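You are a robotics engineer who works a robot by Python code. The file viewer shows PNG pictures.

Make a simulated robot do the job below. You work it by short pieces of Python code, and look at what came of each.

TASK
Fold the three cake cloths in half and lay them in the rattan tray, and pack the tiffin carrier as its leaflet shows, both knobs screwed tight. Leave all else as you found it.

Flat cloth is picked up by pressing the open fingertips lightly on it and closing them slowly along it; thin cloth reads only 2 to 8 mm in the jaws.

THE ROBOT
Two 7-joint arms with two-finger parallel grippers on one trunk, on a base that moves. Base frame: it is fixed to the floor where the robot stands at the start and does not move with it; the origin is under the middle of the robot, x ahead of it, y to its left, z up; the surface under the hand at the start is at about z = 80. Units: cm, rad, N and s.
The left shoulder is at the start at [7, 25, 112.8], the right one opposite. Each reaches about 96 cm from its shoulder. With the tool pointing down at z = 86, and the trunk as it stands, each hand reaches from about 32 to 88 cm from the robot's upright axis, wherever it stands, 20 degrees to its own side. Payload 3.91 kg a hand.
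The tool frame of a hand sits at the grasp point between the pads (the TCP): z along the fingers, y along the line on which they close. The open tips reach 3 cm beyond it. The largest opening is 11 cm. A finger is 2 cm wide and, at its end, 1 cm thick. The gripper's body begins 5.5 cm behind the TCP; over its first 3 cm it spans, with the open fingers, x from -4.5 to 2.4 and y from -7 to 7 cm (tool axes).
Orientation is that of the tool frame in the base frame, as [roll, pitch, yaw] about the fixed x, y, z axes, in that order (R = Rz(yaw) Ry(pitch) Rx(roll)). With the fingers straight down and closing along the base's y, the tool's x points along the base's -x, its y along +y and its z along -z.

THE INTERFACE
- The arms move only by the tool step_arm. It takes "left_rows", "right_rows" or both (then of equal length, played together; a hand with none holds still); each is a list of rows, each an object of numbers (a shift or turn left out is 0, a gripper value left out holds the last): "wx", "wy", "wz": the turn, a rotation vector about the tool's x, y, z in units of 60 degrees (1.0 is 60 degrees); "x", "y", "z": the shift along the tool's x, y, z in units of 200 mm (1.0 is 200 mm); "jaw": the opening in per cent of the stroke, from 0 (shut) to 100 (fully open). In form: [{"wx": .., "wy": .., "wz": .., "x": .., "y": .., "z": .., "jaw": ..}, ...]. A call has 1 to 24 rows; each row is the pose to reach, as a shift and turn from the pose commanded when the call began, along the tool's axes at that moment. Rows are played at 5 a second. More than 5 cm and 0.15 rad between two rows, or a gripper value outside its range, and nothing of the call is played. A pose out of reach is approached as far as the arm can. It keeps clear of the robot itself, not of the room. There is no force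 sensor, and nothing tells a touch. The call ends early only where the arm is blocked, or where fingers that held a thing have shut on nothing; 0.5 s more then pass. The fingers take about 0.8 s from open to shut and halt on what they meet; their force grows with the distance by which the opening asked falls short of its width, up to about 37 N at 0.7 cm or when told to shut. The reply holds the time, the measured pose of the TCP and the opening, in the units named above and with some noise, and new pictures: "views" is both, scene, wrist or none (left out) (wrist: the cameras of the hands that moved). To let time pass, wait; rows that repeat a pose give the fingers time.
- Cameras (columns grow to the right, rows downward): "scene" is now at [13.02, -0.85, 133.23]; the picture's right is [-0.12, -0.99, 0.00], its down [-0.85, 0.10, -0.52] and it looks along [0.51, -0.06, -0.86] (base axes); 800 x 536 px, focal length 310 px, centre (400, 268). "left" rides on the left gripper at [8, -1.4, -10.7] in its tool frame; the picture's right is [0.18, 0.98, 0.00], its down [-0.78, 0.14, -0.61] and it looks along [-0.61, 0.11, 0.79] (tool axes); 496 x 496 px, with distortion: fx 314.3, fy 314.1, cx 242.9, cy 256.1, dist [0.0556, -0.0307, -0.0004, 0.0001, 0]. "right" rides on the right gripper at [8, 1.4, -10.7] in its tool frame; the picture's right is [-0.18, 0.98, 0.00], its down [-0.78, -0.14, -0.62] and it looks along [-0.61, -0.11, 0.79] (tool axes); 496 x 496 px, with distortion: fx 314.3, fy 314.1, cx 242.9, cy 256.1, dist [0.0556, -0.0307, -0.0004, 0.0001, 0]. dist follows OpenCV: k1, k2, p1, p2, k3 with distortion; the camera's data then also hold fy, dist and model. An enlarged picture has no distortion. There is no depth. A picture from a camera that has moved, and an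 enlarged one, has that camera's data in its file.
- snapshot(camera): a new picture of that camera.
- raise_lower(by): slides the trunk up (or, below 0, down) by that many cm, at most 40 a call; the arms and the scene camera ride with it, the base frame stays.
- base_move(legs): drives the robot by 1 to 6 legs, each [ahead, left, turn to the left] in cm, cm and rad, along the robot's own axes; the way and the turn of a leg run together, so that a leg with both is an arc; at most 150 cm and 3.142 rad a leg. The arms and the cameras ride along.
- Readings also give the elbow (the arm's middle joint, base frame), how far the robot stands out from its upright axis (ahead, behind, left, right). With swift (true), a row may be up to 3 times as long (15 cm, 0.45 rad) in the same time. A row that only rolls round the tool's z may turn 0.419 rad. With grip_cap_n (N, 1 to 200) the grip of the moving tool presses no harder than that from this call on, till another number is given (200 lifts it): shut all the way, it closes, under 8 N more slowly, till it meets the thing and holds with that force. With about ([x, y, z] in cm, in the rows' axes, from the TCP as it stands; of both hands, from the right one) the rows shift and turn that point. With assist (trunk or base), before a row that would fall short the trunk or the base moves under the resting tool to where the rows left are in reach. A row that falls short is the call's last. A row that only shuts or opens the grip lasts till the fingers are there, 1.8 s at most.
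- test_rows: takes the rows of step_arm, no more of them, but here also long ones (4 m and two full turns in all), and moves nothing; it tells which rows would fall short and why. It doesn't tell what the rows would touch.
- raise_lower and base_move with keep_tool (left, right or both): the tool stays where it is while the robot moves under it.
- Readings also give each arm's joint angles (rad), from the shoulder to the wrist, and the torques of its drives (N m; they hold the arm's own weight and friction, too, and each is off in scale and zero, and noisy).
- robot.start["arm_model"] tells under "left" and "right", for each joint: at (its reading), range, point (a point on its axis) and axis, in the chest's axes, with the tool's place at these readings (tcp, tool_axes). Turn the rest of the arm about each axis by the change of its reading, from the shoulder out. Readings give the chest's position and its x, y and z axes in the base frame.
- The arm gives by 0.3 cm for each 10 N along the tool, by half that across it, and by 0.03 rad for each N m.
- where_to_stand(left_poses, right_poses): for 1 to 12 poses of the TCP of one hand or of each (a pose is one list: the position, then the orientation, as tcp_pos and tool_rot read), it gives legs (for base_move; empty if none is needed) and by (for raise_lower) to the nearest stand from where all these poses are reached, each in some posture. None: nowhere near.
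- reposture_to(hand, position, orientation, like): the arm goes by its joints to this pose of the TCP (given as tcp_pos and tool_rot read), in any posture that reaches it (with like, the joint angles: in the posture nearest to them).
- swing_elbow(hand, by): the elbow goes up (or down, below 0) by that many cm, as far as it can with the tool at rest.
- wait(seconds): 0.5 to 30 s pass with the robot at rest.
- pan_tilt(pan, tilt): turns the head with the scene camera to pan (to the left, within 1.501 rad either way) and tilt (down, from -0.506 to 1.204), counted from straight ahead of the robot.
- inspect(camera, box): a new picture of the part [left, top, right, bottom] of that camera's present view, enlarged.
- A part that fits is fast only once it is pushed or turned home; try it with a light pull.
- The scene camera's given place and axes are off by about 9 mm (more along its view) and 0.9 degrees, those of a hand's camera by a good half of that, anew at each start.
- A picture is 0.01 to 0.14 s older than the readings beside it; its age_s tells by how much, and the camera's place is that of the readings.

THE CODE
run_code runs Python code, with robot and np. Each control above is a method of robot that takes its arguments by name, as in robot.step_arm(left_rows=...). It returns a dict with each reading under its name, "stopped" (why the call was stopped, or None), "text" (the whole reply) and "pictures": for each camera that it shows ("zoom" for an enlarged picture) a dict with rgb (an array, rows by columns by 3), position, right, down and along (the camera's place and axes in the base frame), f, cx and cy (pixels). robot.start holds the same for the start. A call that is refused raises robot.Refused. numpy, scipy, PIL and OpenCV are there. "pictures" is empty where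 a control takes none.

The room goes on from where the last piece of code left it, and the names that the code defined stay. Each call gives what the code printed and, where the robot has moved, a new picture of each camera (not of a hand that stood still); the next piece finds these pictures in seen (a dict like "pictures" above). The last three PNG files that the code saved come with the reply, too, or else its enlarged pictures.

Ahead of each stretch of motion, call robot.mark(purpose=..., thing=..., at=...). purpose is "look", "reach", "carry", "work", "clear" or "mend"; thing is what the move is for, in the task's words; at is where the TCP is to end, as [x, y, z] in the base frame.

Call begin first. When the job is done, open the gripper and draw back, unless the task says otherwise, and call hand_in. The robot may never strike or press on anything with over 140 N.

Request:
begin()

```text
The code runs in /workdir/runs/start0.
time_s: 0.0
left_tcp_pos: [64.7, 28.57, 105.89]
left_tool_rot: [3.138, 0.002, 3.138]
left_gripper_width: 11.0
left_joint angles: [1.813, 0.785, -1.614, 1.522, 1.731, -1.705, 0.738]
left_joint torques: [22.91, -3.05, 10.48, -2.48, 0.08, 0.19, 0.02]
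left_elbow: [35.9, 51.91, 119.79]
right_tcp_pos: [64.37, -26.15, 102.83]
right_tool_rot: [3.136, 0.002, 3.134]
right_gripper_width: 11.0
right_joint angles: [1.693, 0.764, -1.511, 1.56, -1.484, 1.707, -2.33]
right_joint torques: [20.46, -2.3, 6.91, 2.47, -0.55, 0.18, 0.12]
right_elbow: [37.02, -51.19, 116.62]
trunk travel left (down, up): [-56.3, 37.7]
robot x, y, heading: [-0.18, 0.28, 0.001]
stands out: [70.0, 29.0, 60.0, 59.0]
chest position: [0.49, 0.0, 112.75]
chest axes: [[1.0, 0.0, -0.0044], [0.0, 1.0, -0.0001], [0.0044, 0.0001, 1.0]]
head pan, tilt: [-0.115, 1.023]
at 0 s; pictures: scene, right, left
```

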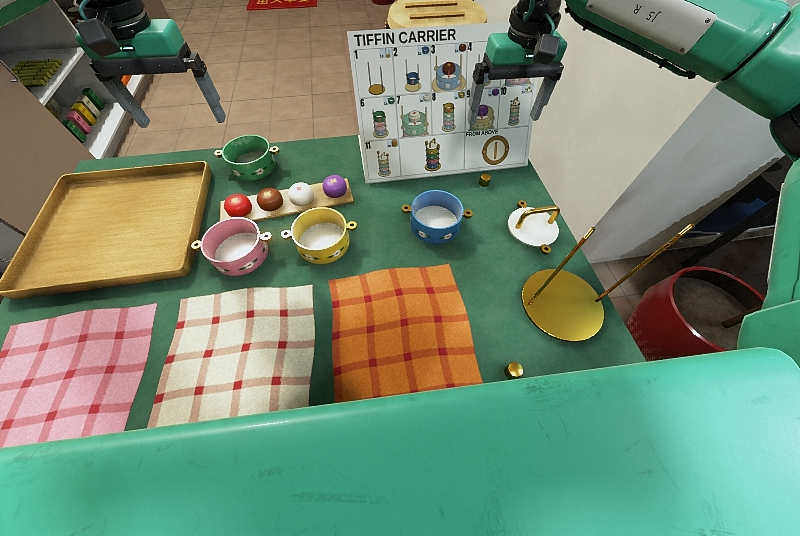

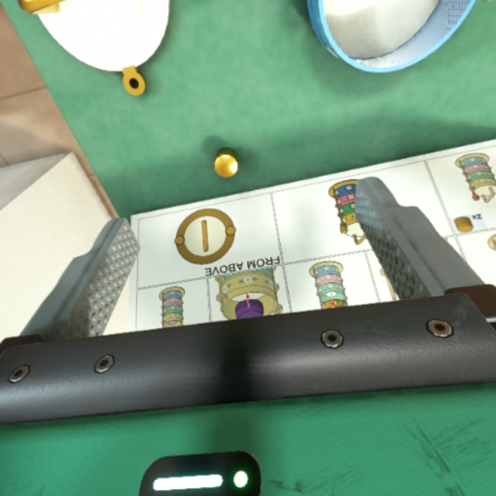

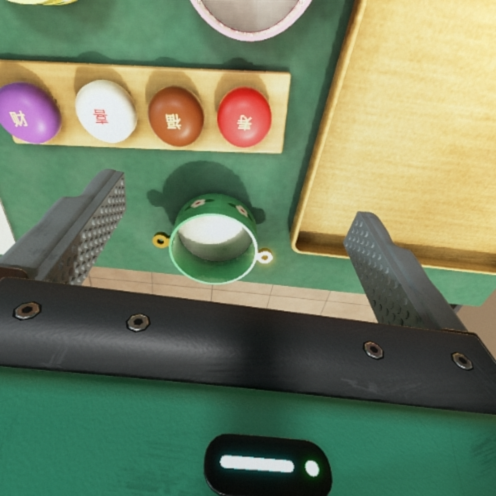

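```python
from PIL import Image
import json
print(robot.start.keys())
r=robot.inspect(camera="scene", box=[340,20,540,190])
Image.fromarray(r['pictures']['zoom']['rgb']).save('leaf.png')
print(r['text'])
print({k:v for k,v in r['pictures']['zoom'].items() if k!='rgb'}, r['pictures']['zoom']['rgb'].shape)
print(robot.start['arm_model'])
print({k:v for k,v in robot.start['pictures']['scene'].items() if k!='rgb'})
print({k:v for k,v in robot.start['pictures']['left'].items() if k!='rgb'})
```

```text
dict_keys(['stopped', 'text', 'time_s', 'left_tcp_pos', 'left_tool_rot', 'left_gripper_width', 'left_joint angles', 'left_joint torques', 'left_elbow', 'right_tcp_pos', 'right_tool_rot', 'right_gripper_width', 'right_joint angles', 'right_joint torques', 'right_elbow', 'trunk travel left (down, up)', 'robot x, y, heading', 'stands out', 'chest position', 'chest axes', 'head pan, tilt', 'pictures', 'arm_model'])
3.15 times; it has an f, cx and cy of its own
{'position': array([ 13.02,  -0.85, 133.23]), 'right': array([-1.152e-01, -9.933e-01,  6.000e-04]), 'down': array([-0.8504,  0.0983, -0.5169]), 'along': array([ 0.5134, -0.06  , -0.8561]), 'f': 976.7, 'cx': 273.9, 'cy': 781.9, 'age_s': 0.044} (536, 800, 3)
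{'left': {'at': [1.8134, 0.78505, -1.61373, 1.52105, 1.73067, -1.70519, 0.73862], 'range': [[-1.15192, 2.96706], [-0.40143, 2.56563], [-2.56563, 2.56563], [0.03491, 2.51327], [-2.86234, 2.86234], [-2.00713, 2.00713], [-3.00197, 3.00197]], 'point': [[6.51, 17.43, 0.06], [6.51, 24.99, 0.06], [14.74, 33.47, 2.14], [35.34, 51.85, 7.25], [45.26, 45.39, 9.23], [63.59, 28.51, 12.74], [63.64, 28.53, 7.24]], 'axis': [[0.0, -1.0, -0.0001], [-0.2445, -0.0001, 0.9696], [-0.6859, -0.7068, -0.173], [0.2149, 0.0304, -0.9762], [-0.7284, 0.6708, -0.1394], [-0.6765, -0.7364, -0.0088], [-0.01, -0.0028, 0.9999]], 'slides': [False, False, False, False, False, False, False], 'tcp': [63.78, 28.57, -6.26], 'tool_axes': [[-0.9999, 0.0044, -0.0099], [0.0043, 1.0, 0.0028], [0.01, 0.0028, -0.9999]]}, 'right': {'at': [1.69384, 0.76411, -1.51215, 1.5598, -1.4837, 1.70711, -2.33019], 'range': [[-1.15192, 2.96706], [-0.40143, 2.56563], [-2.56563, 2.56563], [0.03491, 2.51327], [-2.86234, 2.86234], [-2.00713, 2.00713], [-3.00197, 3.00197]], 'point': [[6.51, -17.45, 0.06], [6.51, -25.01, 0.06], [15.1, -33.31, 1.16], [36.51, -51.24, 4.02], [46.04, -44.2, 5.94], [63.29, -26.26, 9.64], [63.35, -26.23, 4.14]], 'axis': [[0.0, -1.0, -0.0001], [0.1271, 0.0001, -0.9919], [0.7161, -0.6919, 0.0917], [-0.1671, -0.0424, 0.985], [0.6855, 0.7131, 0.147], [-0.7205, 0.6935, -0.0041], [0.0107, 0.0052, -0.9999]], 'slides': [False, False, False, False, False, False, False], 'tcp': [63.49, -26.16, -9.36], 'tool_axes': [[-0.9999, 0.0068, -0.0107], [0.0068, 1.0, 0.0053], [0.0107, 0.0052, -0.9999]]}}
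{'position': array([ 13.02,  -0.85, 133.23]), 'right': array([-1.152e-01, -9.933e-01,  6.000e-04]), 'down': array([-0.8504,  0.0983, -0.5169]), 'along': array([ 0.5134, -0.06  , -0.8561]), 'f': 309.8, 'cx': 400.0, 'cy': 268.0, 'age_s': 0.044}
{'position': array([ 56.7 ,  27.13, 116.62]), 'right': array([-0.174 ,  0.9848,  0.0011]), 'down': array([0.7752, 0.1364, 0.6168]), 'along': array([ 0.6073,  0.1082, -0.7871]), 'f': 314.3, 'cx': 242.9, 'cy': 256.1, 'fy': 314.1, 'dist': array([ 0.0556, -0.0307, -0.0004,  0.0001,  0.    ]), 'model': 'radial', 'age_s': 0.03}
at 0 s; pictures: leaf.png
```

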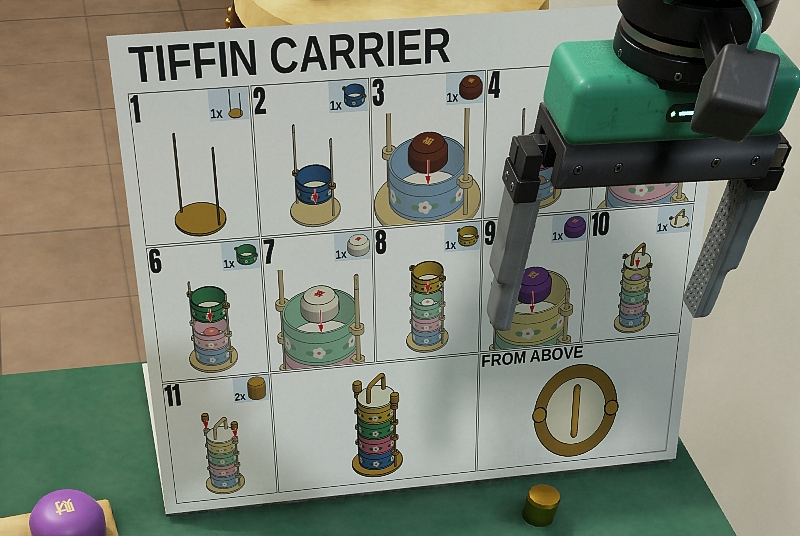

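```python
Z={}
def zoom(name,box,cam='scene',save=True):
    r=robot.inspect(camera=cam, box=box)
    p=r['pictures']['zoom']; Z[name]=p
    if save: Image.fromarray(p['rgb']).save(name+'.png')
    return p
zoom('l1',[350,85,480,180]); zoom('rods',[495,195,705,390]); zoom('bowls',[180,125,480,290])
```

```text
at 0 s; pictures: l1.png, rods.png, bowls.png
```

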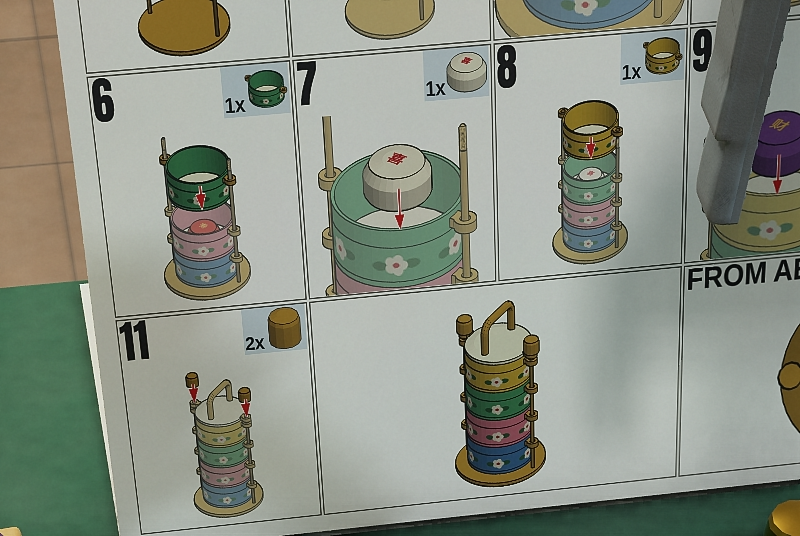

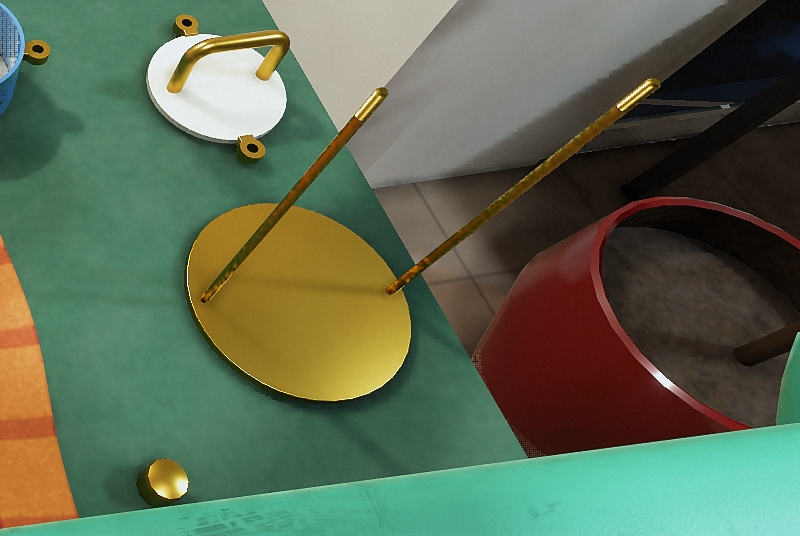

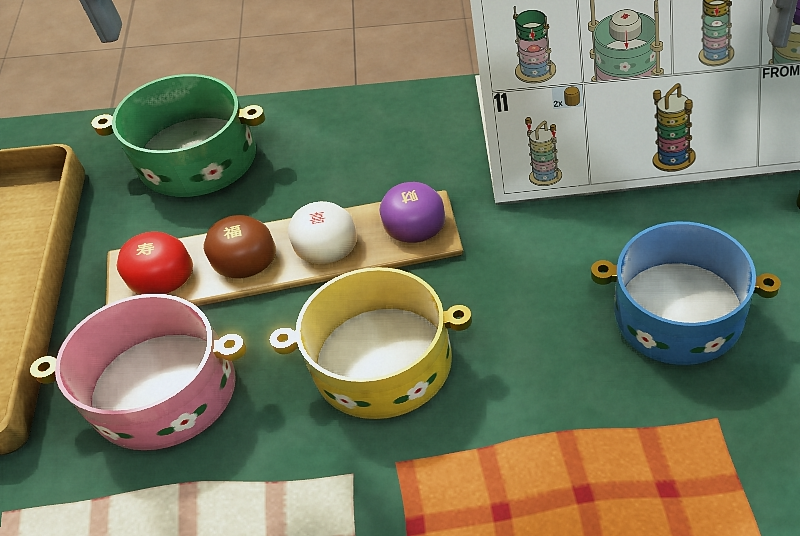

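```python
import cv2
from scipy.spatial.transform import Rotation as Rot
np.set_printoptions(precision=2,suppress=True,linewidth=150)
def ray(p,u,v):
    if 'dist' in p and p.get('dist') is not None:
        K=np.array([[p['f'],0,p['cx']],[0,p.get('fy',p['f']),p['cy']],[0,0,1.]])
        x,y=cv2.undistortPoints(np.array([[[u,v]]],float),K,np.array(p['dist'],float))[0,0]
    else:
        x=(u-p['cx'])/p['f']; y=(v-p['cy'])/p['f']
    d=np.array(p['along'])+x*np.array(p['right'])+y*np.array(p['down'])
    return np.array(p['position'],float), d/np.linalg.norm(d)
def hit(p,u,v,z):
    o,d=ray(p,u,v); return o+d*(z-o[2])/d[2]
def proj(p,P):
    P=np.atleast_2d(np.array(P,float))-np.array(p['position'])
    x=P@np.array(p['right']); y=P@np.array(p['down']); z=P@np.array(p['along'])
    x=x/z;y=y/z
    if 'dist' in p and p.get('dist') is not None:
        k1,k2,p1,p2,k3=p['dist']; r2=x*x+y*y; f=1+k1*r2+k2*r2*r2+k3*r2**3
        x,y=x*f+2*p1*x*y+p2*(r2+2*x*x), y*f+p1*(r2+2*y*y)+2*p2*x*y
    return np.stack([p['cx']+p['f']*x,p['cy']+p.get('fy',p['f'])*y],-1).squeeze()
def tri(obs):
    A=np.zeros((3,3));b=np.zeros(3);rs=[]
    for p,u,v in obs:
        o,d=ray(p,u,v);M=np.eye(3)-np.outer(d,d);A+=M;b+=M@o;rs.append((o,M))
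    X=np.linalg.solve(A,b); return X,[float(np.linalg.norm(M@(X-o))) for o,M in rs]
S0=robot.start['pictures']['scene'];L0=robot.start['pictures']['left'];R0=robot.start['pictures']['right']
def ortho(p,z,x0,x1,y0,y1,s=8,name=None,grid=5):
    # image: up = +x, left = +y
    H=int((x1-x0)*s);W=int((y1-y0)*s)
    vv,uu=np.mgrid[0:H,0:W]
    P=np.stack([x1-(vv+.5)/s,y1-(uu+.5)/s,np.full(uu.shape,z)],-1).reshape(-1,3)
    uv=proj(p,P).reshape(H,W,2).astype(np.float32)
    im=cv2.remap(np.ascontiguousarray(p['rgb']),uv[...,0]-0.5,uv[...,1]-0.5,cv2.INTER_CUBIC)
    if grid:
        im2=im.copy()
        for x in np.arange(np.ceil(x0/grid)*grid,x1,grid):
            v=int((x1-x)*s);cv2.line(im2,(0,v),(W,v),(255,255,255),1);cv2.putText(im,f'{x:g}',(2,v-2),0,0.4,(255,255,0),1);cv2.putText(im2,f'{x:g}',(2,v-2),0,0.4,(255,255,0),1)
        for y in np.arange(np.ceil(y0/grid)*grid,y1,grid):
            u=int((y1-y)*s);cv2.line(im2,(u,0),(u,H),(255,255,255),1);cv2.putText(im,f'{y:g}',(u+2,12),0,0.4,(255,255,0),1);cv2.putText(im2,f'{y:g}',(u+2,12),0,0.4,(255,255,0),1)
        im=cv2.addWeighted(im,0.65,im2,0.35,0)
    if name: Image.fromarray(im).save(name+'.png')
    return im
ortho(S0,80,15,90,-50,70,s=10,name='ortho')
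B=Z['bowls'];RD=Z['rods']
print('green ears',tri([(B,103,122),(L0,265,257)]),tri([(B,251,113),(L0,161,240)]))
print('cakes',tri([(B,146,249),(L0,244,124)]),tri([(B,233,232),(L0,173,122)]),tri([(B,318,217),(L0,101,117)]),tri([(B,410,196),(L0,18,119)]))
print('board',tri([(B,108,251),(L0,283,152)]))
print('lid ear',tri([(RD,186,23),(R0,134,84)]))
print('knob',tri([(S0,485,177),(R0,226,165)]))
for n,(u,v) in dict(r1=(205,300),r2=(391,291)).items(): print(n,hit(RD,u,v,80.6))
```

```text
green ears (array([81.37, 35.22, 83.27]), [0.8267760320016008, 0.826776032001607]) (array([79.97, 21.62, 84.34]), [0.8624102050315217, 0.8624102050315215])
cakes (array([65.65, 29.45, 82.21]), [0.6439994505175781, 0.6439994505175853]) (array([66.51, 22.31, 82.67]), [0.7146076119180933, 0.7146076119180678]) (array([67.23, 15.32, 82.97]), [0.6955968120565483, 0.6955968120565189]) (array([68.71,  7.57, 83.27]), [0.7762196784227974, 0.7762196784227622])
board (array([68.94, 34.71, 79.  ]), [0.5323797759818568, 0.5323797759818419])
lid ear (array([ 60.6 , -35.99,  78.04]), [0.2936737703976514, 0.2936737703976509])
knob (array([ 70.12, -29.08,  78.26]), [0.023677290949705054, 0.02367729094972732])
r1 [ 34.06 -27.41  80.6 ]
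r2 [ 33.25 -40.17  80.6 ]
at 0 s; pictures: ortho.png
```

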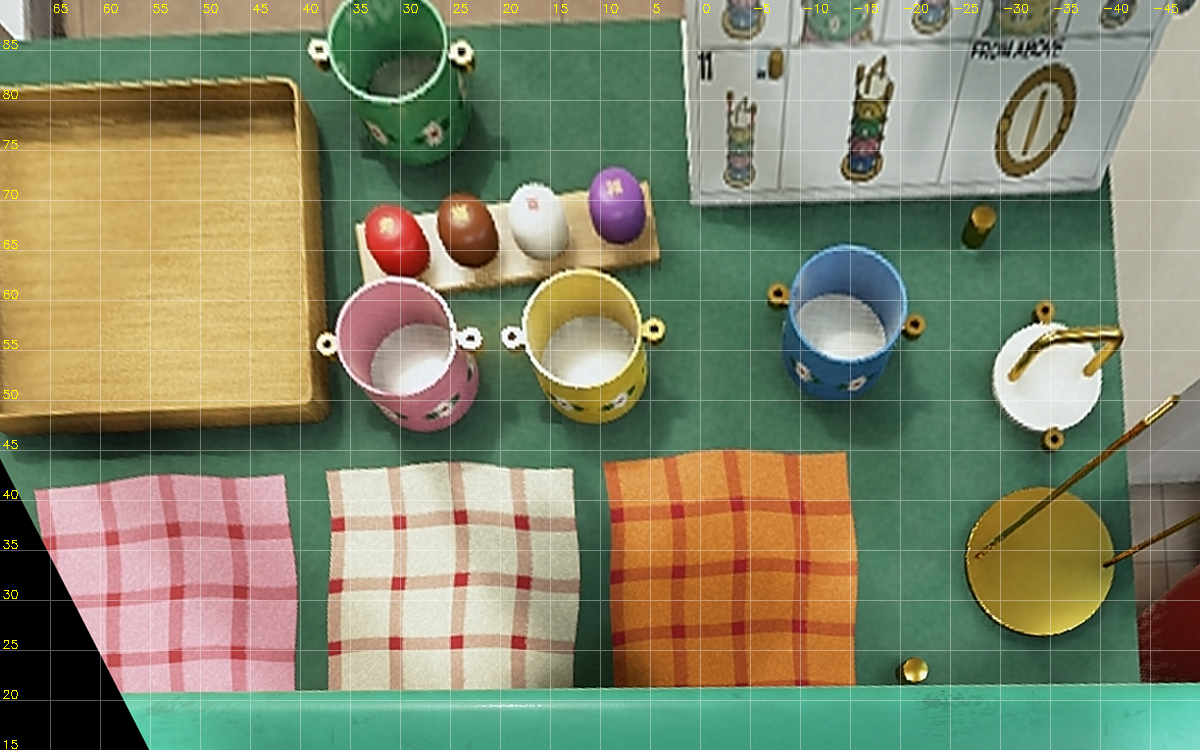

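```python
zoom('lh',[60,0,250,135]); zoom('rh',[430,0,630,135]); zoom('tray',[0,150,230,310])
T=Z['tray']
```

```text
at 0 s; pictures: lh.png, rh.png, tray.png
```

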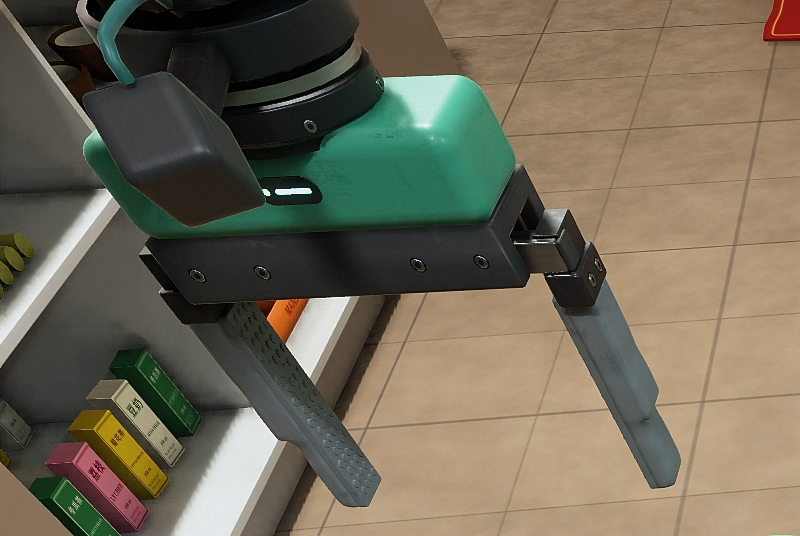

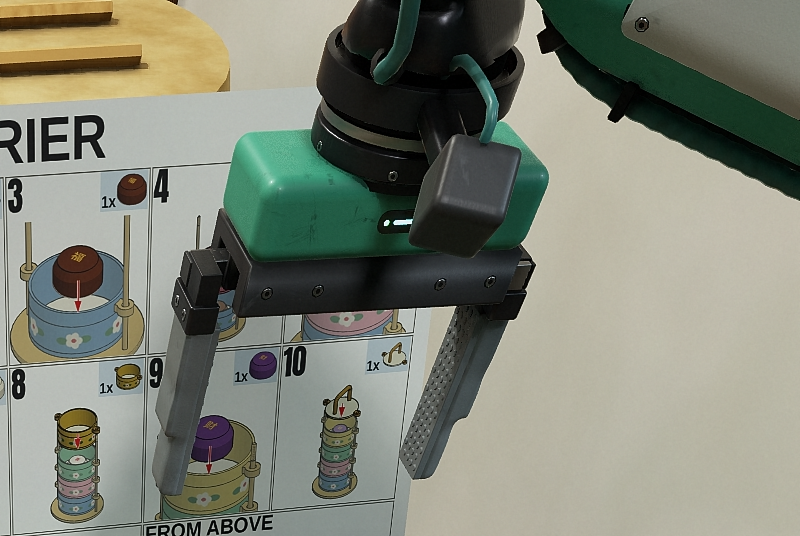

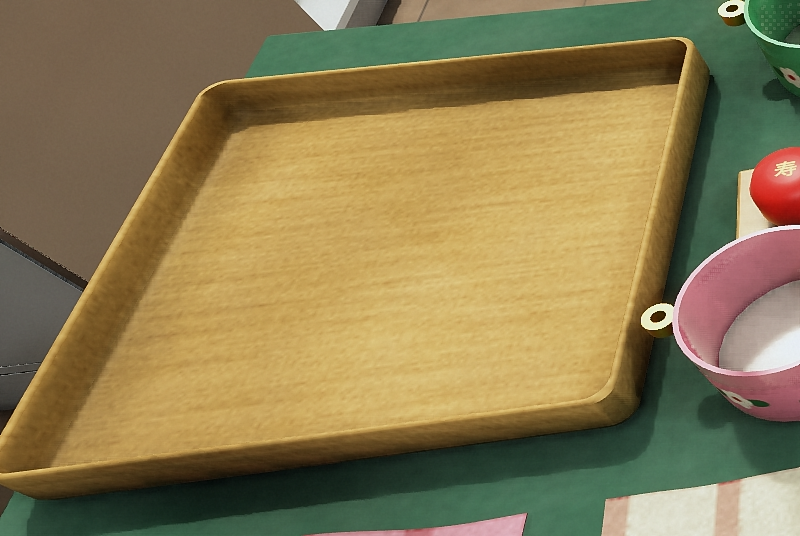

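```python
p=zoom('La',[0,0,300,300],'left'); print({k:v for k,v in p.items() if k!='rgb'},p['rgb'].shape)
zoom('Lb',[196,130,496,430],'left'); zoom('Ra',[0,0,300,300],'right')
for n,(u,v) in dict(nr=(612,405),fr=(695,37),fl=(208,82),nl=(-8,475)).items(): print(n,hit(T,u,v,83))
```

```text
{'position': array([ 56.7 ,  27.13, 116.62]), 'right': array([-0.17,  0.98,  0.  ]), 'down': array([0.78, 0.14, 0.62]), 'along': array([ 0.61,  0.11, -0.79]), 'f': 529.1, 'cx': 400.1, 'cy': 421.7, 'age_s': 0.03} (496, 496, 3)
nr [47.21 36.34 83.  ]
fr [78.11 37.93 83.  ]
fl [77.24 70.4  83.  ]
nl [46.51 68.5  83.  ]
at 0 s; pictures: La.png, Lb.png, Ra.png
```

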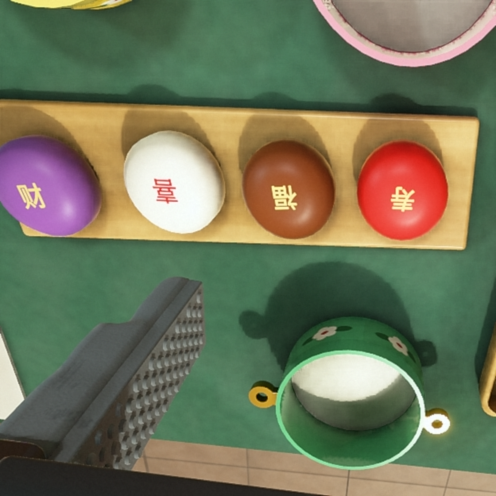

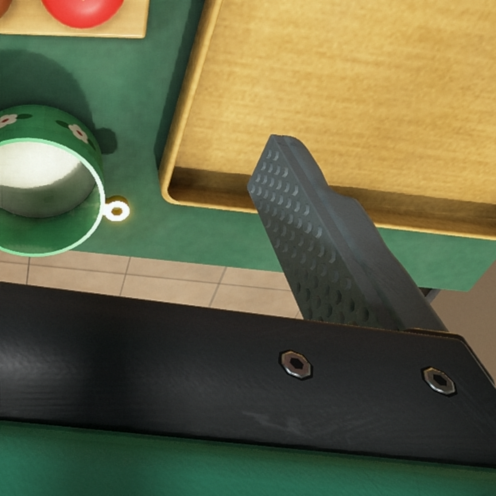

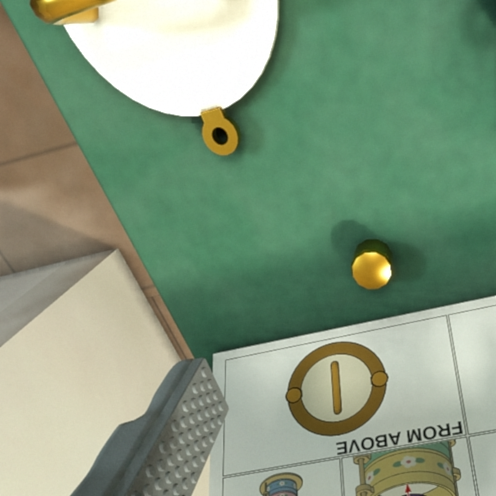

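```python
from scipy.optimize import least_squares
AM=robot.start['arm_model']
def Rm(rpy): return Rot.from_euler('xyz',rpy).as_matrix()
def rpy(R): return Rot.from_matrix(R).as_euler('xyz')
def rv(v): return Rot.from_rotvec(v).as_matrix()
def Rz(a): return rv([0,0,a])
def fk(h,q,pts=False):
    m=AM[h];R=np.eye(3);t=np.zeros(3);P=[]
    for i in range(7):
        p=np.array(m['point'][i]);a=np.array(m['axis'][i]);a=a/np.linalg.norm(a)
        P.append(R@p+t)
        Ri=rv(a*(q[i]-m['at'][i])); t=R@(p-Ri@p)+t; R=R@Ri
    out=(R@np.array(m['tcp'])+t, R@np.array(m['tool_axes']).T)
    return out+(np.array(P),) if pts else out
def tool(r,h): return np.array(r[h+'_tcp_pos'],float),Rm(r[h+'_tool_rot'])
def camR(p): 
    R=np.array([p['right'],p['down'],p['along']]).T; U,_,V=np.linalg.svd(R); return U@V
ST=robot.start
for h in ('left','right'):
    t,R=tool(ST,h);p=ST['pictures'][h];print(h,R.T@(p['position']-t));print(np.round(R.T@camR(p),4).tolist())
zoom('leaf',[340,20,540,190],save=False)
LF=Z['leaf'];La=Z['La'];Lb=Z['Lb'];Ra=Z['Ra'];lh=Z['lh'];rh=Z['rh']
def adj(p,dt,dr,te=None):
    q=dict(p);R=camR(p);pos=np.array(p['position'])+R@dt;R=R@rv(dr)
    if te is not None:
        c,et,er=te; pos=c+et+rv(er)@(pos-c); R=rv(er)@R
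    q['position']=pos;q['right'],q['down'],q['along']=R.T;return q
stat=[[('s',B,251,113),('l',La,263,396)],[('s',B,103,122),('l',La,437,423)],[('s',B,146,249),('l',La,402,199)],[('s',B,233,232),('l',La,285,197)],
[('s',B,318,217),('l',La,165,190)],[('s',B,410,196),('l',La,31,196)],[('s',B,108,251),('l',La,466,249)],[('s',B,448,191),('l',La,23,236)],
[('s',RD,186,23),('r',Ra,220,135)],[('s',LF,543,496),('r',Ra,372,271)],[('s',LF,611,406),('r',Ra,294,395)],[('s',LF,540,415),('r',Ra,380,379)],[('s',LF,677,458),('r',Ra,213,353)]]
# hand features: (hand, id, cam, pic,u,v)
hf=[('l','b0','s',lh,481,262),('l','b1','s',lh,418,265),('l','b2','s',lh,262,272),('l','b3','s',lh,198,276),
('l','b0','l',L0,27,310),('l','b1','l',L0,138,322),('l','b2','l',L0,373,350),('l','b3','l',L0,461,360),
('r','b0','s',rh,490,282),('r','b1','s',rh,440,284),('r','b2','s',rh,318,290),('r','b3','s',rh,266,293),
('r','b0','r',R0,19,373),('r','b1','r',R0,104,363),('r','b2','r',R0,332,338),('r','b3','r',R0,440,327),
('l','pn','s',lh,371,505),('l','pf','s',lh,381,480),('l','pn','l',Lb,273,135),('l','pf','l',Lb,248,186),('l','mn','l',La,202,282),('l','mf','l',La,204,343),('l','mn','s',lh,650,487),
('r','mn','r',Ra,205,360),('r','mf','r',Ra,228,408),('r','mn','s',rh,416,479),('r','mf','s',rh,400,457),('r','pn','s',rh,178,495),('r','pn','r',R0,358,179)]
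TL={'l':tool(ST,'left'),'r':tool(ST,'right')}
def hp(g,i):
    xb,zb,y1,y2,w=g
    return np.array(dict(b0=[xb,-y2,zb],b1=[xb,-y1,zb],b2=[xb,y1,zb],b3=[xb,y2,zb],pn=[w,5.5,3],pf=[-w,5.5,3],mn=[w,-5.5,3],mf=[-w,-5.5,3])[i])
def res(x):
    c={'s':x[0:6],'l':x[6:12],'r':x[12:18]};te={'l':x[18:24],'r':x[24:30]};g=x[30:35];X=x[35:].reshape(-1,3)
    def cam(k,p): return adj(p,c[k][:3],c[k][3:],None if k=='s' else (TL[k][0],te[k][:3],te[k][3:]))
    r=[]
    for P,ob in zip(X,stat):
        for k,p,u,v in ob: r+=list((proj(cam(k,p),P)-[u,v])/1.5)
    for h,i,k,p,u,v in hf:
        P=TL[h][0]+te[h][:3]+rv(te[h][3:])@TL[h][1]@hp(g,i); r+=list((proj(cam(k,p),P)-[u,v])/(1.2 if i[0]=='b' else 3))
    r+=list(c['s'][:3]/[.5,.5,.8])+list(c['s'][3:]/0.01)
    for k in 'lr': r+=list(c[k][:3]/[.3,.3,.45])+list(c[k][3:]/0.006)+list(te[k][:3]/.25)+list(te[k][3:]/0.005)
    return np.array(r)
x0=np.r_[np.zeros(30),[2.3,-6.5,2.9,4.9,.8],np.concatenate([tri([o[1:] for o in ob])[0] for ob in stat])]
s=least_squares(res,x0,loss='soft_l1');x=s.x
np.set_printoptions(precision=3)
print(x[:30].reshape(5,6),x[30:35],x[35:].reshape(-1,3),sep='\n');print(res(x).round(1))
```

```text
left [  7.97  -1.43 -10.75]
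[[0.1776, -0.7759, -0.6053], [0.9841, 0.1413, 0.1075], [0.0021, -0.6148, 0.7887]]
right [  7.91   1.46 -10.72]
[[-0.1774, -0.7754, -0.606], [0.9841, -0.1386, -0.1107], [0.0019, -0.616, 0.7877]]
[[-0.374 -0.552  0.115  0.016  0.009  0.003]
 [ 0.054  0.173  0.54   0.001  0.    -0.   ]
 [ 0.195 -0.225  0.313 -0.001 -0.002  0.001]
 [-0.009 -0.101  0.072 -0.001  0.001  0.003]
 [-0.09   0.029 -0.119  0.001 -0.001  0.001]]
[ 2.302 -6.255  2.489  4.536  0.919]
[[ 80.546  21.366  85.202]
 [ 80.665  34.239  85.299]
 [ 65.794  28.856  83.917]
 [ 66.919  22.08   83.888]
 [ 67.767  15.203  83.926]
 [ 69.479   7.493  83.918]
 [ 69.004  33.832  80.973]
 [ 73.417   4.488  80.783]
 [ 59.975 -34.842  81.277]
 [ 68.615 -28.403  81.957]
 [ 74.736 -34.829  84.847]
 [ 74.727 -29.163  84.557]
 [ 72.707 -40.749  81.01 ]]
[ 0.1 -0.2  0.1 -0.1  0.2 -0.3  0.3 -0.2  0.1 -0.1  0.1 -0.  -0.2  0.2 -0.1  0.1 -0.4  0.6 -0.3  0.3 -0.1  0.2 -0.1  0.1 -0.1  0.1 -0.1  0.   0.2
 -0.5  0.2 -0.3  0.1  0.   0.1  0.   0.2  0.1  0.2  0.1  0.5  0.2  0.4  0.1 -0.1 -0.1 -0.1 -0.  -0.3 -0.  -0.2  0.  -0.2 -0.1 -0.2 -0.   0.5  0.4
  0.  -0.3  0.1 -0.1 -0.1 -0.  -0.1 -0.2  0.3  0.6  0.2 -0.1  0.2  0.3 -0.7  0.2  0.1 -0.3 -0.2  0.   0.3  0.   0.4 -0.2 -0.2  0.1 -0.8  0.1  0.5
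 -0.6 -1.  -0.1 -0.4 -0.2  0.1  0.1  0.4 -0.3  0.1  0.2 -0.4 -0.5 -0.2  0.  -1.1  0.1 -0.2 -0.3  1.  -0.6 -0.8  0.7 -0.7 -1.1  0.1  1.6  0.9  0.3
  0.2  0.6  1.2  0.1  0.1 -0.  -0.  -0.4  0.3 -0.1  0.1  0.6  0.7 -0.8  0.7 -0.2 -0.3  0.1 -0.4  0.1 -0.5  0.1 -0.1  0.2]
at 0 s; pictures: 012_zoom.png
```

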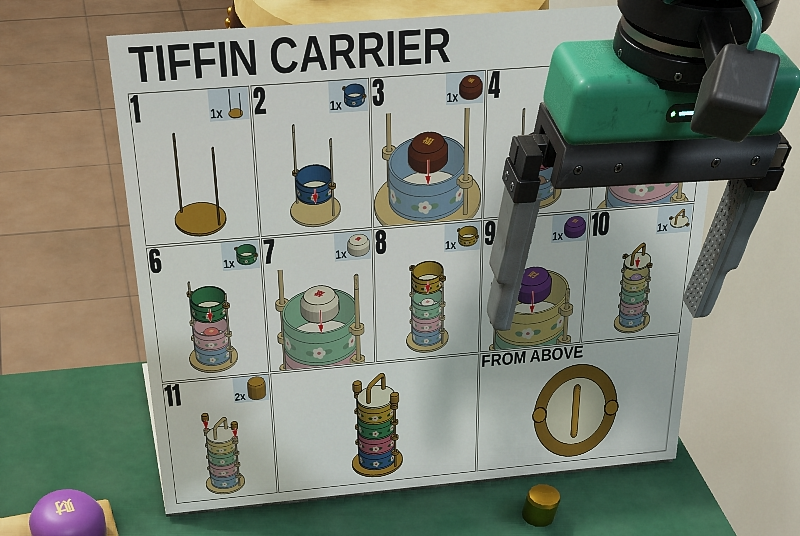

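```python
CAL={'scene':x[0:6].copy(),'left':x[6:12].copy(),'right':x[12:18].copy()};HG=x[30:35].copy()
def C(p,k='scene'): return adj(p,CAL[k][:3],CAL[k][3:])
zoom('cl',[0,250,500,470],save=False);zoom('cl1',[310,250,530,410],save=False)
ortho(C(S0),80.2,15,90,-50,75,s=10,name='ortho')
for n,(u,v) in dict(nr=(612,405),fr=(695,37),fl=(208,82),nl=(-8,475)).items(): print(n,hit(C(T),u,v,83))
for n,(u,v) in dict(r1=(205,300),r2=(391,291)).items(): print(n,hit(C(RD),u,v,80.6))
def down(yaw,tilt=None):
    # tool pointing down, tool x toward the heading yaw
    return Rz(yaw)@np.diag([1,-1,-1.])
def pose6(p,R): return [float(a) for a in list(p)+list(rpy(R))]
for yc in (-2,25.5,53):
  for xx in (32,):
    print(yc,robot.where_to_stand(left_poses=[pose6([xx,yc+8,83],down(np.pi/2)),pose6([xx,yc+8,103],down(np.pi/2)),pose6([68,61,100],down(np.pi/2)),pose6([56,61,85],down(np.pi/2))],
      right_poses=[pose6([xx,yc-8,83],down(-np.pi/2)),pose6([xx,yc-8,103],down(-np.pi/2)),pose6([68,45,100],down(-np.pi/2)),pose6([56,45,85],down(-np.pi/2))])['text'])
```

```text
nr [49.134 36.313 83.   ]
fr [80.94  38.039 83.   ]
fl [79.944 70.718 83.   ]
nl [48.492 68.396 83.   ]
r1 [ 35.534 -28.053  80.6  ]
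r2 [ 34.654 -41.057  80.6  ]
-2 legs: [[0.0, 30.0, 0.0]]
by: 0.0
25.5 legs: [[0.0, 30.0, 0.0]]
by: 0.0
53 legs: [[15.0, 22.5, 0.0], [0.0, 0.0, 0.524]]
by: 0.0
at 0 s; pictures: scene, ortho.png
```

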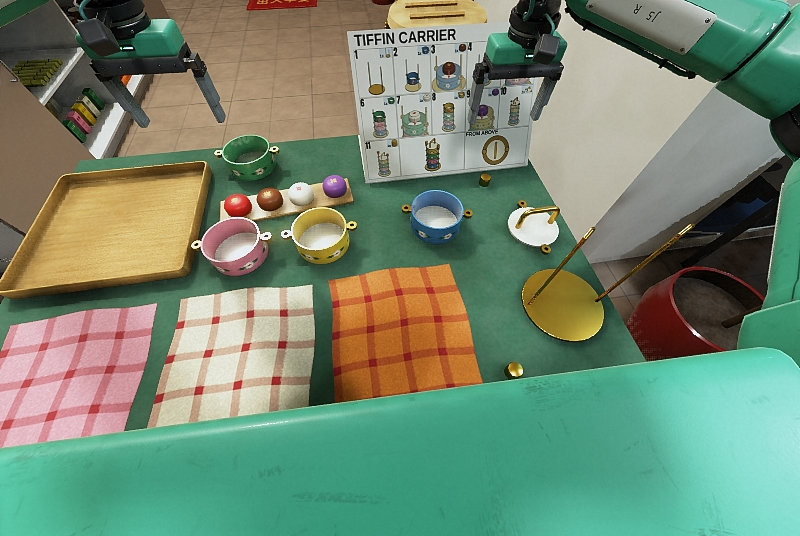

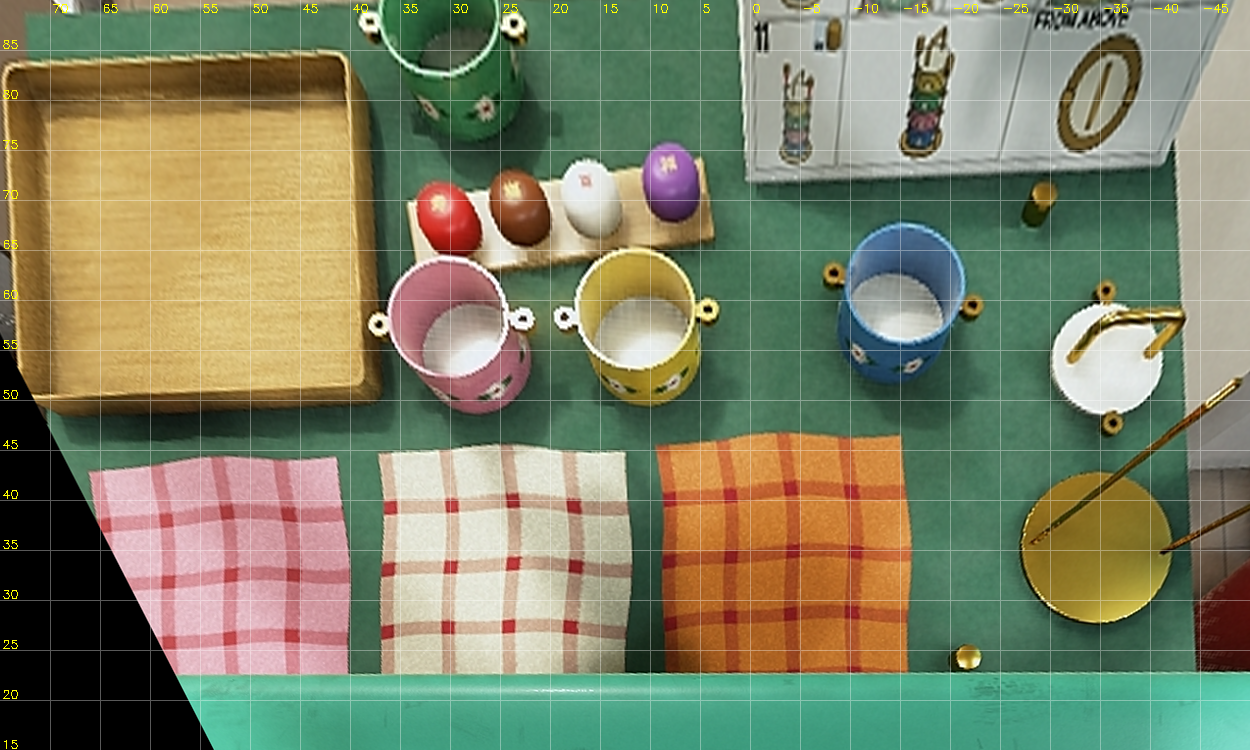

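```python
robot.mark(purpose="look",thing="rattan tray and the way to it",at=[64.7,28.6,105.9])
r=robot.pan_tilt(pan=0.85,tilt=1.0);S1=r['pictures']['scene'];print(r['text'])
print(np.array(S1['position']))
for n,(u,v),b in (('t1',(383,91),(35.534,-28.053)),('t2',(655,83),(34.654,-41.057))):
    o,d=ray(C(RD),u,v);s_=(np.array(b)-o[:2])@d[:2]/(d[:2]@d[:2]);print(n,o+s_*d)
```

```text
time_s: 1.6
left_tcp_pos: [64.73, 28.59, 105.89]
left_tool_rot: [3.14, 0.0, 3.138]
left_gripper_width: 11.0
left_joint angles: [1.813, 0.784, -1.614, 1.52, 1.731, -1.705, 0.738]
left_joint torques: [23.15, -4.46, 10.76, -2.29, 0.07, 0.25, -0.03]
left_elbow: [35.89, 51.81, 119.79]
right_tcp_pos: [64.39, -26.13, 102.84]
right_tool_rot: [3.136, 0.002, 3.134]
right_gripper_width: 11.0
right_joint angles: [1.695, 0.763, -1.511, 1.559, -1.484, 1.709, -2.33]
right_joint torques: [20.46, -2.29, 6.75, 3.52, -0.48, 0.27, 0.2]
right_elbow: [37.02, -51.19, 116.62]
trunk travel left (down, up): [-56.3, 37.7]
robot x, y, heading: [-0.18, 0.28, 0.001]
stands out: [70.0, 29.0, 60.0, 59.0]
chest position: [0.49, 0.0, 112.75]
chest axes: [[1.0, 0.0, -0.0043], [0.0, 1.0, -0.0001], [0.0043, 0.0001, 1.0]]
head pan, tilt: [0.848, 1.002]
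[ 10.64   5.75 133.4 ]
t1 [ 35.432 -28.134 103.057]
t2 [ 34.491 -41.141 102.918]
at 2 s; pictures: scene
```

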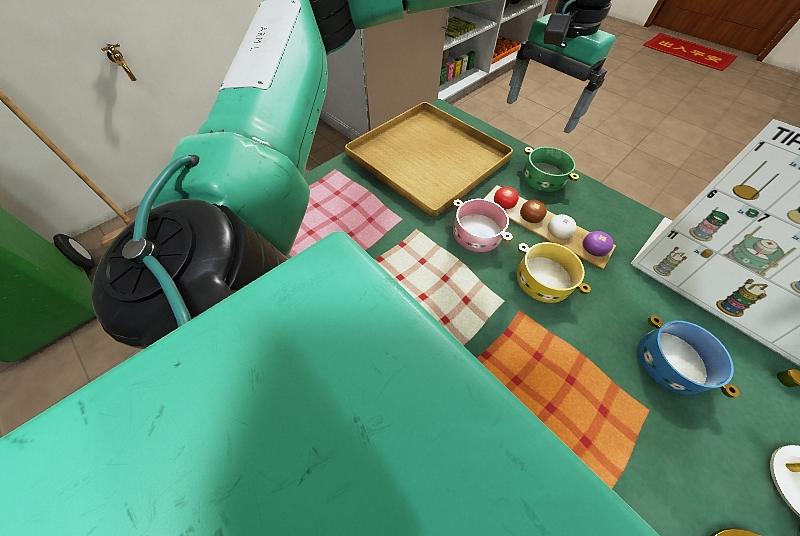

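```python
for n,(u,v) in dict(bin1=(15,362),bin2=(92,315),broom=(105,240),cab=(352,138),cab2=(325,120)).items(): print(n,hit(C(S1),u,v,0))
def jac(h,q):
    m=AM[h];R=np.eye(3);t=np.zeros(3);P=[];A=[]
    for i in range(7):
        p=np.array(m['point'][i]);a=np.array(m['axis'][i]);a=a/np.linalg.norm(a)
        P.append(R@p+t);A.append(R@a)
        Ri=rv(a*(q[i]-m['at'][i])); t=R@(p-Ri@p)+t; R=R@Ri
    tp=R@np.array(m['tcp'])+t;P=np.array(P);A=np.array(A)
    return tp,R@np.array(m['tool_axes']).T,np.vstack([np.cross(A,tp-P).T/30,A.T]),P
def ik(h,q,p,R,it=30):
    q=np.array(q,float);lo,hi=np.array(AM[h]['range']).T
    for _ in range(it):
        tp,TR,J,P=jac(h,q);e=np.r_[(p-tp)/30,Rot.from_matrix(R@TR.T).as_rotvec()]
        if np.linalg.norm(e)<1e-3:break
        q=np.clip(q+J.T@np.linalg.solve(J@J.T+1e-3*np.eye(6),e),lo,hi)
    return q,np.linalg.norm(e),P
def sim(h,q,wps,base=(0,0),zc=112.75,verbose=True):
    off=np.array([base[0]+0.6,base[1],zc]);p0,R0_=fk(h,q);p0=p0+off
    for p,R in wps:
        p=np.array(p,float);w=Rot.from_matrix(R@R0_.T).as_rotvec();n=int(max(np.linalg.norm(p-p0)/4,np.linalg.norm(w)/.15))+1
        for s_ in np.linspace(0,1,n+1)[1:]:
            q,e,P=ik(h,q,p0+(p-p0)*s_-off,rv(w*s_)@R0_)
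        if verbose:print(h[0],p.round(0),'err %.3f'%e,q.round(2),'elb',(P[3]+off).round(0))
        p0,R0_=p,R
    return q
def tiltx(a): return rv([0,-a,0])  # fingers point away from the robot (+x) by a
D90=down(np.pi/2)
for base in [(-8,27),(-3,36)]:
  print(base)
  for h,sg in (('left',1),('right',-1)):
    q=sim(h,ST[h+'_joint angles'],[([34,-2.5+9*sg,100],D90),([34,-2.5+9*sg,83],D90),([34,-2.5+9*sg,102],D90),([74,53+9*sg,98],tiltx(.5)@D90),([64,53+9*sg,85],tiltx(.5)@D90),([32,53+9*sg,100],D90),([32,53+9*sg,83],D90)],base)
```

```text
bin1 [-85.707 145.782   0.   ]
bin2 [-55.425 148.157   0.   ]
broom [-38.48 192.97   0.  ]
cab [118.304 177.242   0.   ]
cab2 [116.666 208.718   0.   ]
(-8, 27)
l [ 34.   6. 100.] err 0.000 [ 1.71 -0.17 -1.54  1.56  1.72 -1.57  0.16] elb [ 38.  43. 119.]
l [34.  6. 83.] err 0.000 [ 1.49 -0.19 -1.78  1.53  1.5  -1.37  0.16] elb [ 38.  43. 109.]
l [ 34.   6. 102.] err 0.000 [ 1.74 -0.17 -1.52  1.55  1.74 -1.6   0.15] elb [ 38.  43. 120.]
l [74. 62. 98.] err 0.000 [ 1.62  0.71 -1.62  1.16  1.38 -1.13 -1.06] elb [ 31.  76. 114.]
l [64. 62. 85.] err 0.000 [ 1.47  0.91 -1.72  1.55  1.15 -0.97 -0.77] elb [ 25.  82. 110.]
l [ 32.  62. 100.] err 0.000 [ 1.79  1.37 -1.61  2.31  1.72 -1.67 -0.62] elb [  9.  91. 115.]
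l [32. 62. 83.] err 0.000 [ 1.49  1.34 -1.84  2.28  1.33 -1.33 -0.6 ] elb [ 10.  90. 111.]
r [ 34. -12. 100.] err 0.000 [ 1.71  1.4  -1.54  2.22 -1.44  1.7  -0.75] elb [  8. -37. 114.]
r [ 34. -12.  83.] err 0.000 [ 1.43  1.38 -1.75  2.19 -1.78  1.33 -0.73] elb [  9. -37. 111.]
r [ 34. -12. 102.] err 0.000 [ 1.74  1.39 -1.51  2.21 -1.41  1.74 -0.74] elb [  8. -37. 115.]
r [74. 44. 98.] err 0.424 [ 1.59 -0.4  -1.59  0.09 -1.84  1.19 -0.9 ] elb [ 35.  19. 114.]
r [64. 44. 85.] err 4.637 [-1.15 -0.4  -2.57  0.03 -2.86 -2.01  3.  ] elb [-35.  19.  99.]
r [ 32.  44. 100.] err 4.464 [ 2.97 -0.16 -2.57  0.03 -2.86 -2.01  0.41] elb [ 28. -21. 128.]
r [32. 44. 83.] err 3.655 [ 2.97  2.57  1.75  0.03  1.96 -2.01  3.  ] elb [ 30. -19. 128.]
(-3, 36)
l [ 34.   6. 100.] err 0.023 [ 1.73 -0.4  -1.54  1.36  1.72 -1.57  0.2 ] elb [ 40.  44. 119.]
l [34.  6. 83.] err 0.051 [ 1.42 -0.4  -1.74  1.33  1.47 -1.43  0.2 ] elb [ 40.  44. 107.]
l [ 34.   6. 102.] err 0.036 [ 1.69 -0.4  -1.45  1.35  1.67 -1.66  0.21] elb [ 40.  44. 117.]
l [74. 62. 98.] err 0.000 [ 1.61  0.7  -1.59  1.43  1.25 -1.22 -0.78] elb [ 36.  85. 114.]
l [64. 62. 85.] err 0.000 [ 1.44  0.86 -1.69  1.77  1.   -1.1  -0.49] elb [ 32.  90. 109.]
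l [ 32.  62. 100.] err 0.000 [ 1.74  1.18 -1.52  2.49  1.78 -1.64 -0.25] elb [ 21.  97. 116.]
l [32. 62. 83.] err 0.000 [ 1.39  1.16 -1.79  2.45  1.23 -1.39 -0.24] elb [ 22.  97. 109.]
r [ 34. -12. 100.] err 0.000 [ 1.72  1.67 -1.52  2.22 -1.46  1.74 -1.02] elb [  2. -29. 113.]
r [ 34. -12.  83.] err 0.000 [ 1.48  1.64 -1.82  2.19 -1.76  1.3  -1.  ] elb [  3. -29. 112.]
r [ 34. -12. 102.] err 0.000 [ 1.74  1.66 -1.49  2.21 -1.43  1.79 -1.01] elb [  2. -29. 113.]
r [74. 44. 98.] err 0.000 [ 1.62 -0.01 -1.61  1.02 -1.94  1.31 -0.48] elb [ 44.  13. 115.]
r [64. 44. 85.] err 0.000 [ 1.48  0.09 -1.74  1.4  -2.14  1.28 -0.13] elb [ 44.   9. 109.]
r [ 32.  44. 100.] err 0.000 [ 1.59  0.09 -1.41  2.04 -1.48  1.7   0.39] elb [ 44.   9. 114.]
r [32. 44. 83.] err 0.000 [ 1.36  0.11 -1.71  2.02 -1.82  1.52  0.36] elb [ 43.   9. 104.]
at 2 s; pictures: none, as the robot has not moved
```

```python
robot.mark(purpose="reach",thing="orange cake cloth",at=[34,-2.5,83])
r=robot.pan_tilt(pan=0.0,tilt=1.02)
r=robot.base_move(legs=[[-9,29,0]]);print(r['text']);S2=r['pictures']['scene'];LAST=r
ortho(C(S2),80.2,10,90,-50,75,s=10,name='ortho')
```

```text
time_s: 5.7
left_tcp_pos: [55.97, 56.64, 105.9]
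left_tool_rot: [3.14, 0.0, 3.136]
left_gripper_width: 11.0
left_joint angles: [1.813, 0.785, -1.614, 1.52, 1.731, -1.705, 0.738]
left_joint torques: [22.49, -4.18, 11.18, -2.59, 0.1, 0.36, -0.13]
left_elbow: [27.22, 79.9, 119.8]
right_tcp_pos: [55.57, 1.9, 102.84]
right_tool_rot: [3.136, 0.002, 3.133]
right_gripper_width: 11.0
right_joint angles: [1.695, 0.763, -1.511, 1.559, -1.484, 1.709, -2.33]
right_joint torques: [20.4, -3.02, 6.48, 2.72, -0.56, 0.29, 0.12]
right_elbow: [28.19, -23.21, 116.61]
trunk travel left (down, up): [-56.3, 37.7]
robot x, y, heading: [-8.69, 28.33, 0.0]
stands out: [70.0, 29.0, 60.0, 59.0]
chest position: [-8.32, 28.15, 112.76]
chest axes: [[1.0, -0.0017, -0.0042], [0.0017, 1.0, -0.0005], [0.0042, 0.0005, 1.0]]
head pan, tilt: [-0.002, 1.021]
at 6 s; pictures: scene, right, left, ortho.png
```

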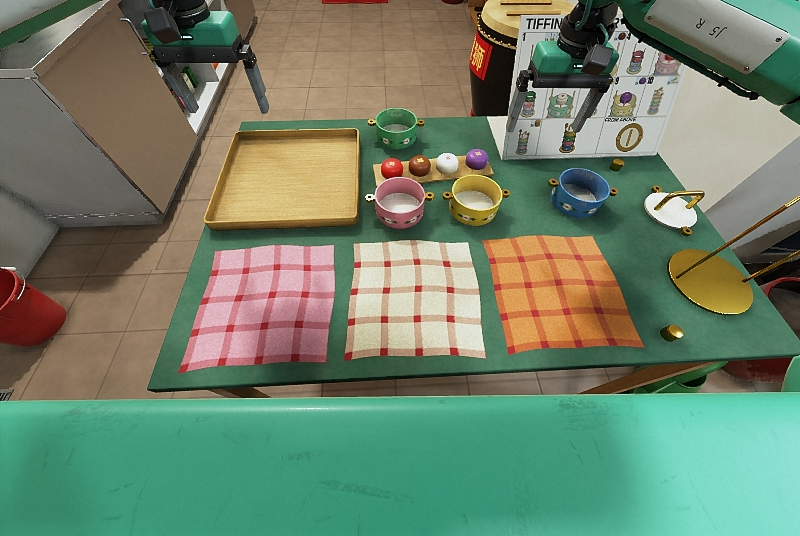

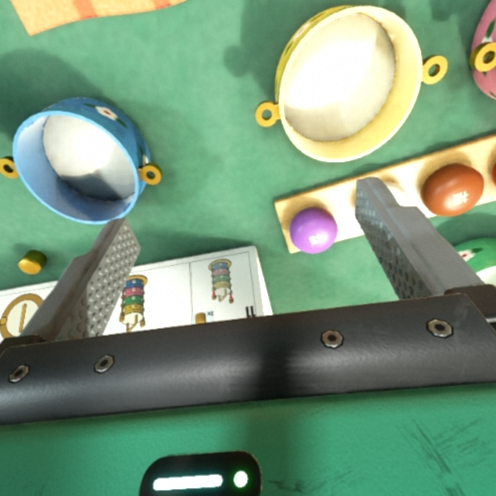

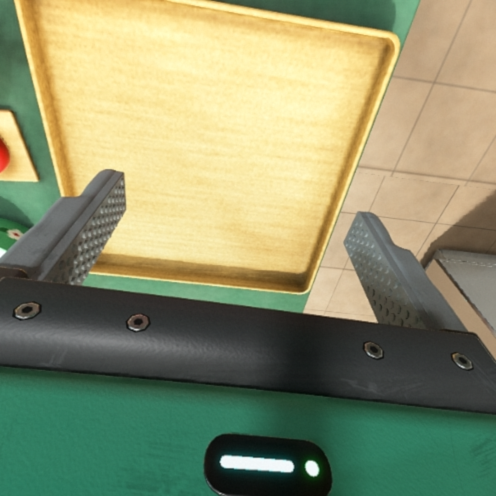

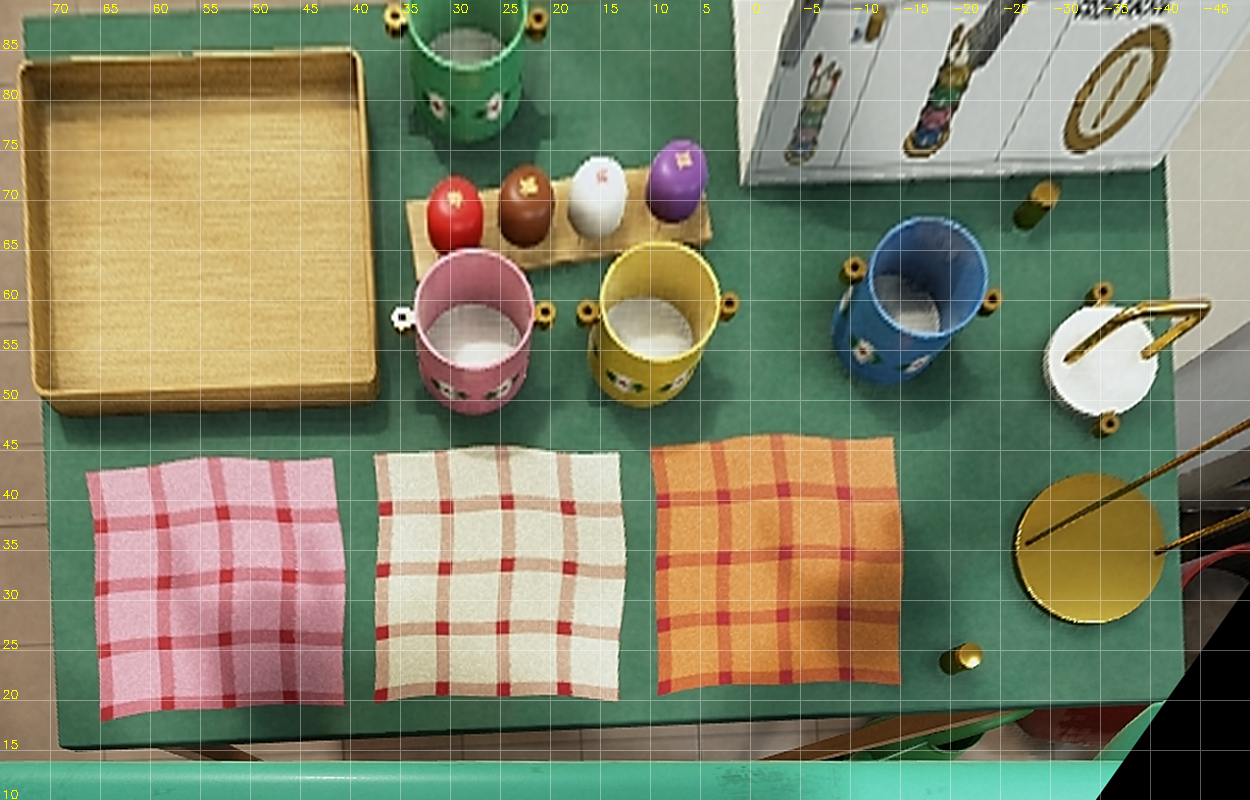

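```python
zoom('co',[470,225,660,365],save=False);zoom('leg',[140,340,340,420]);zoom('leaf2',[590,10,700,110])
ortho(C(Z['co']),80.2,18,50,-18,14,s=25,name='ortho',grid=2)
```

```text
at 6 s; pictures: leg.png, leaf2.png, ortho.png
```

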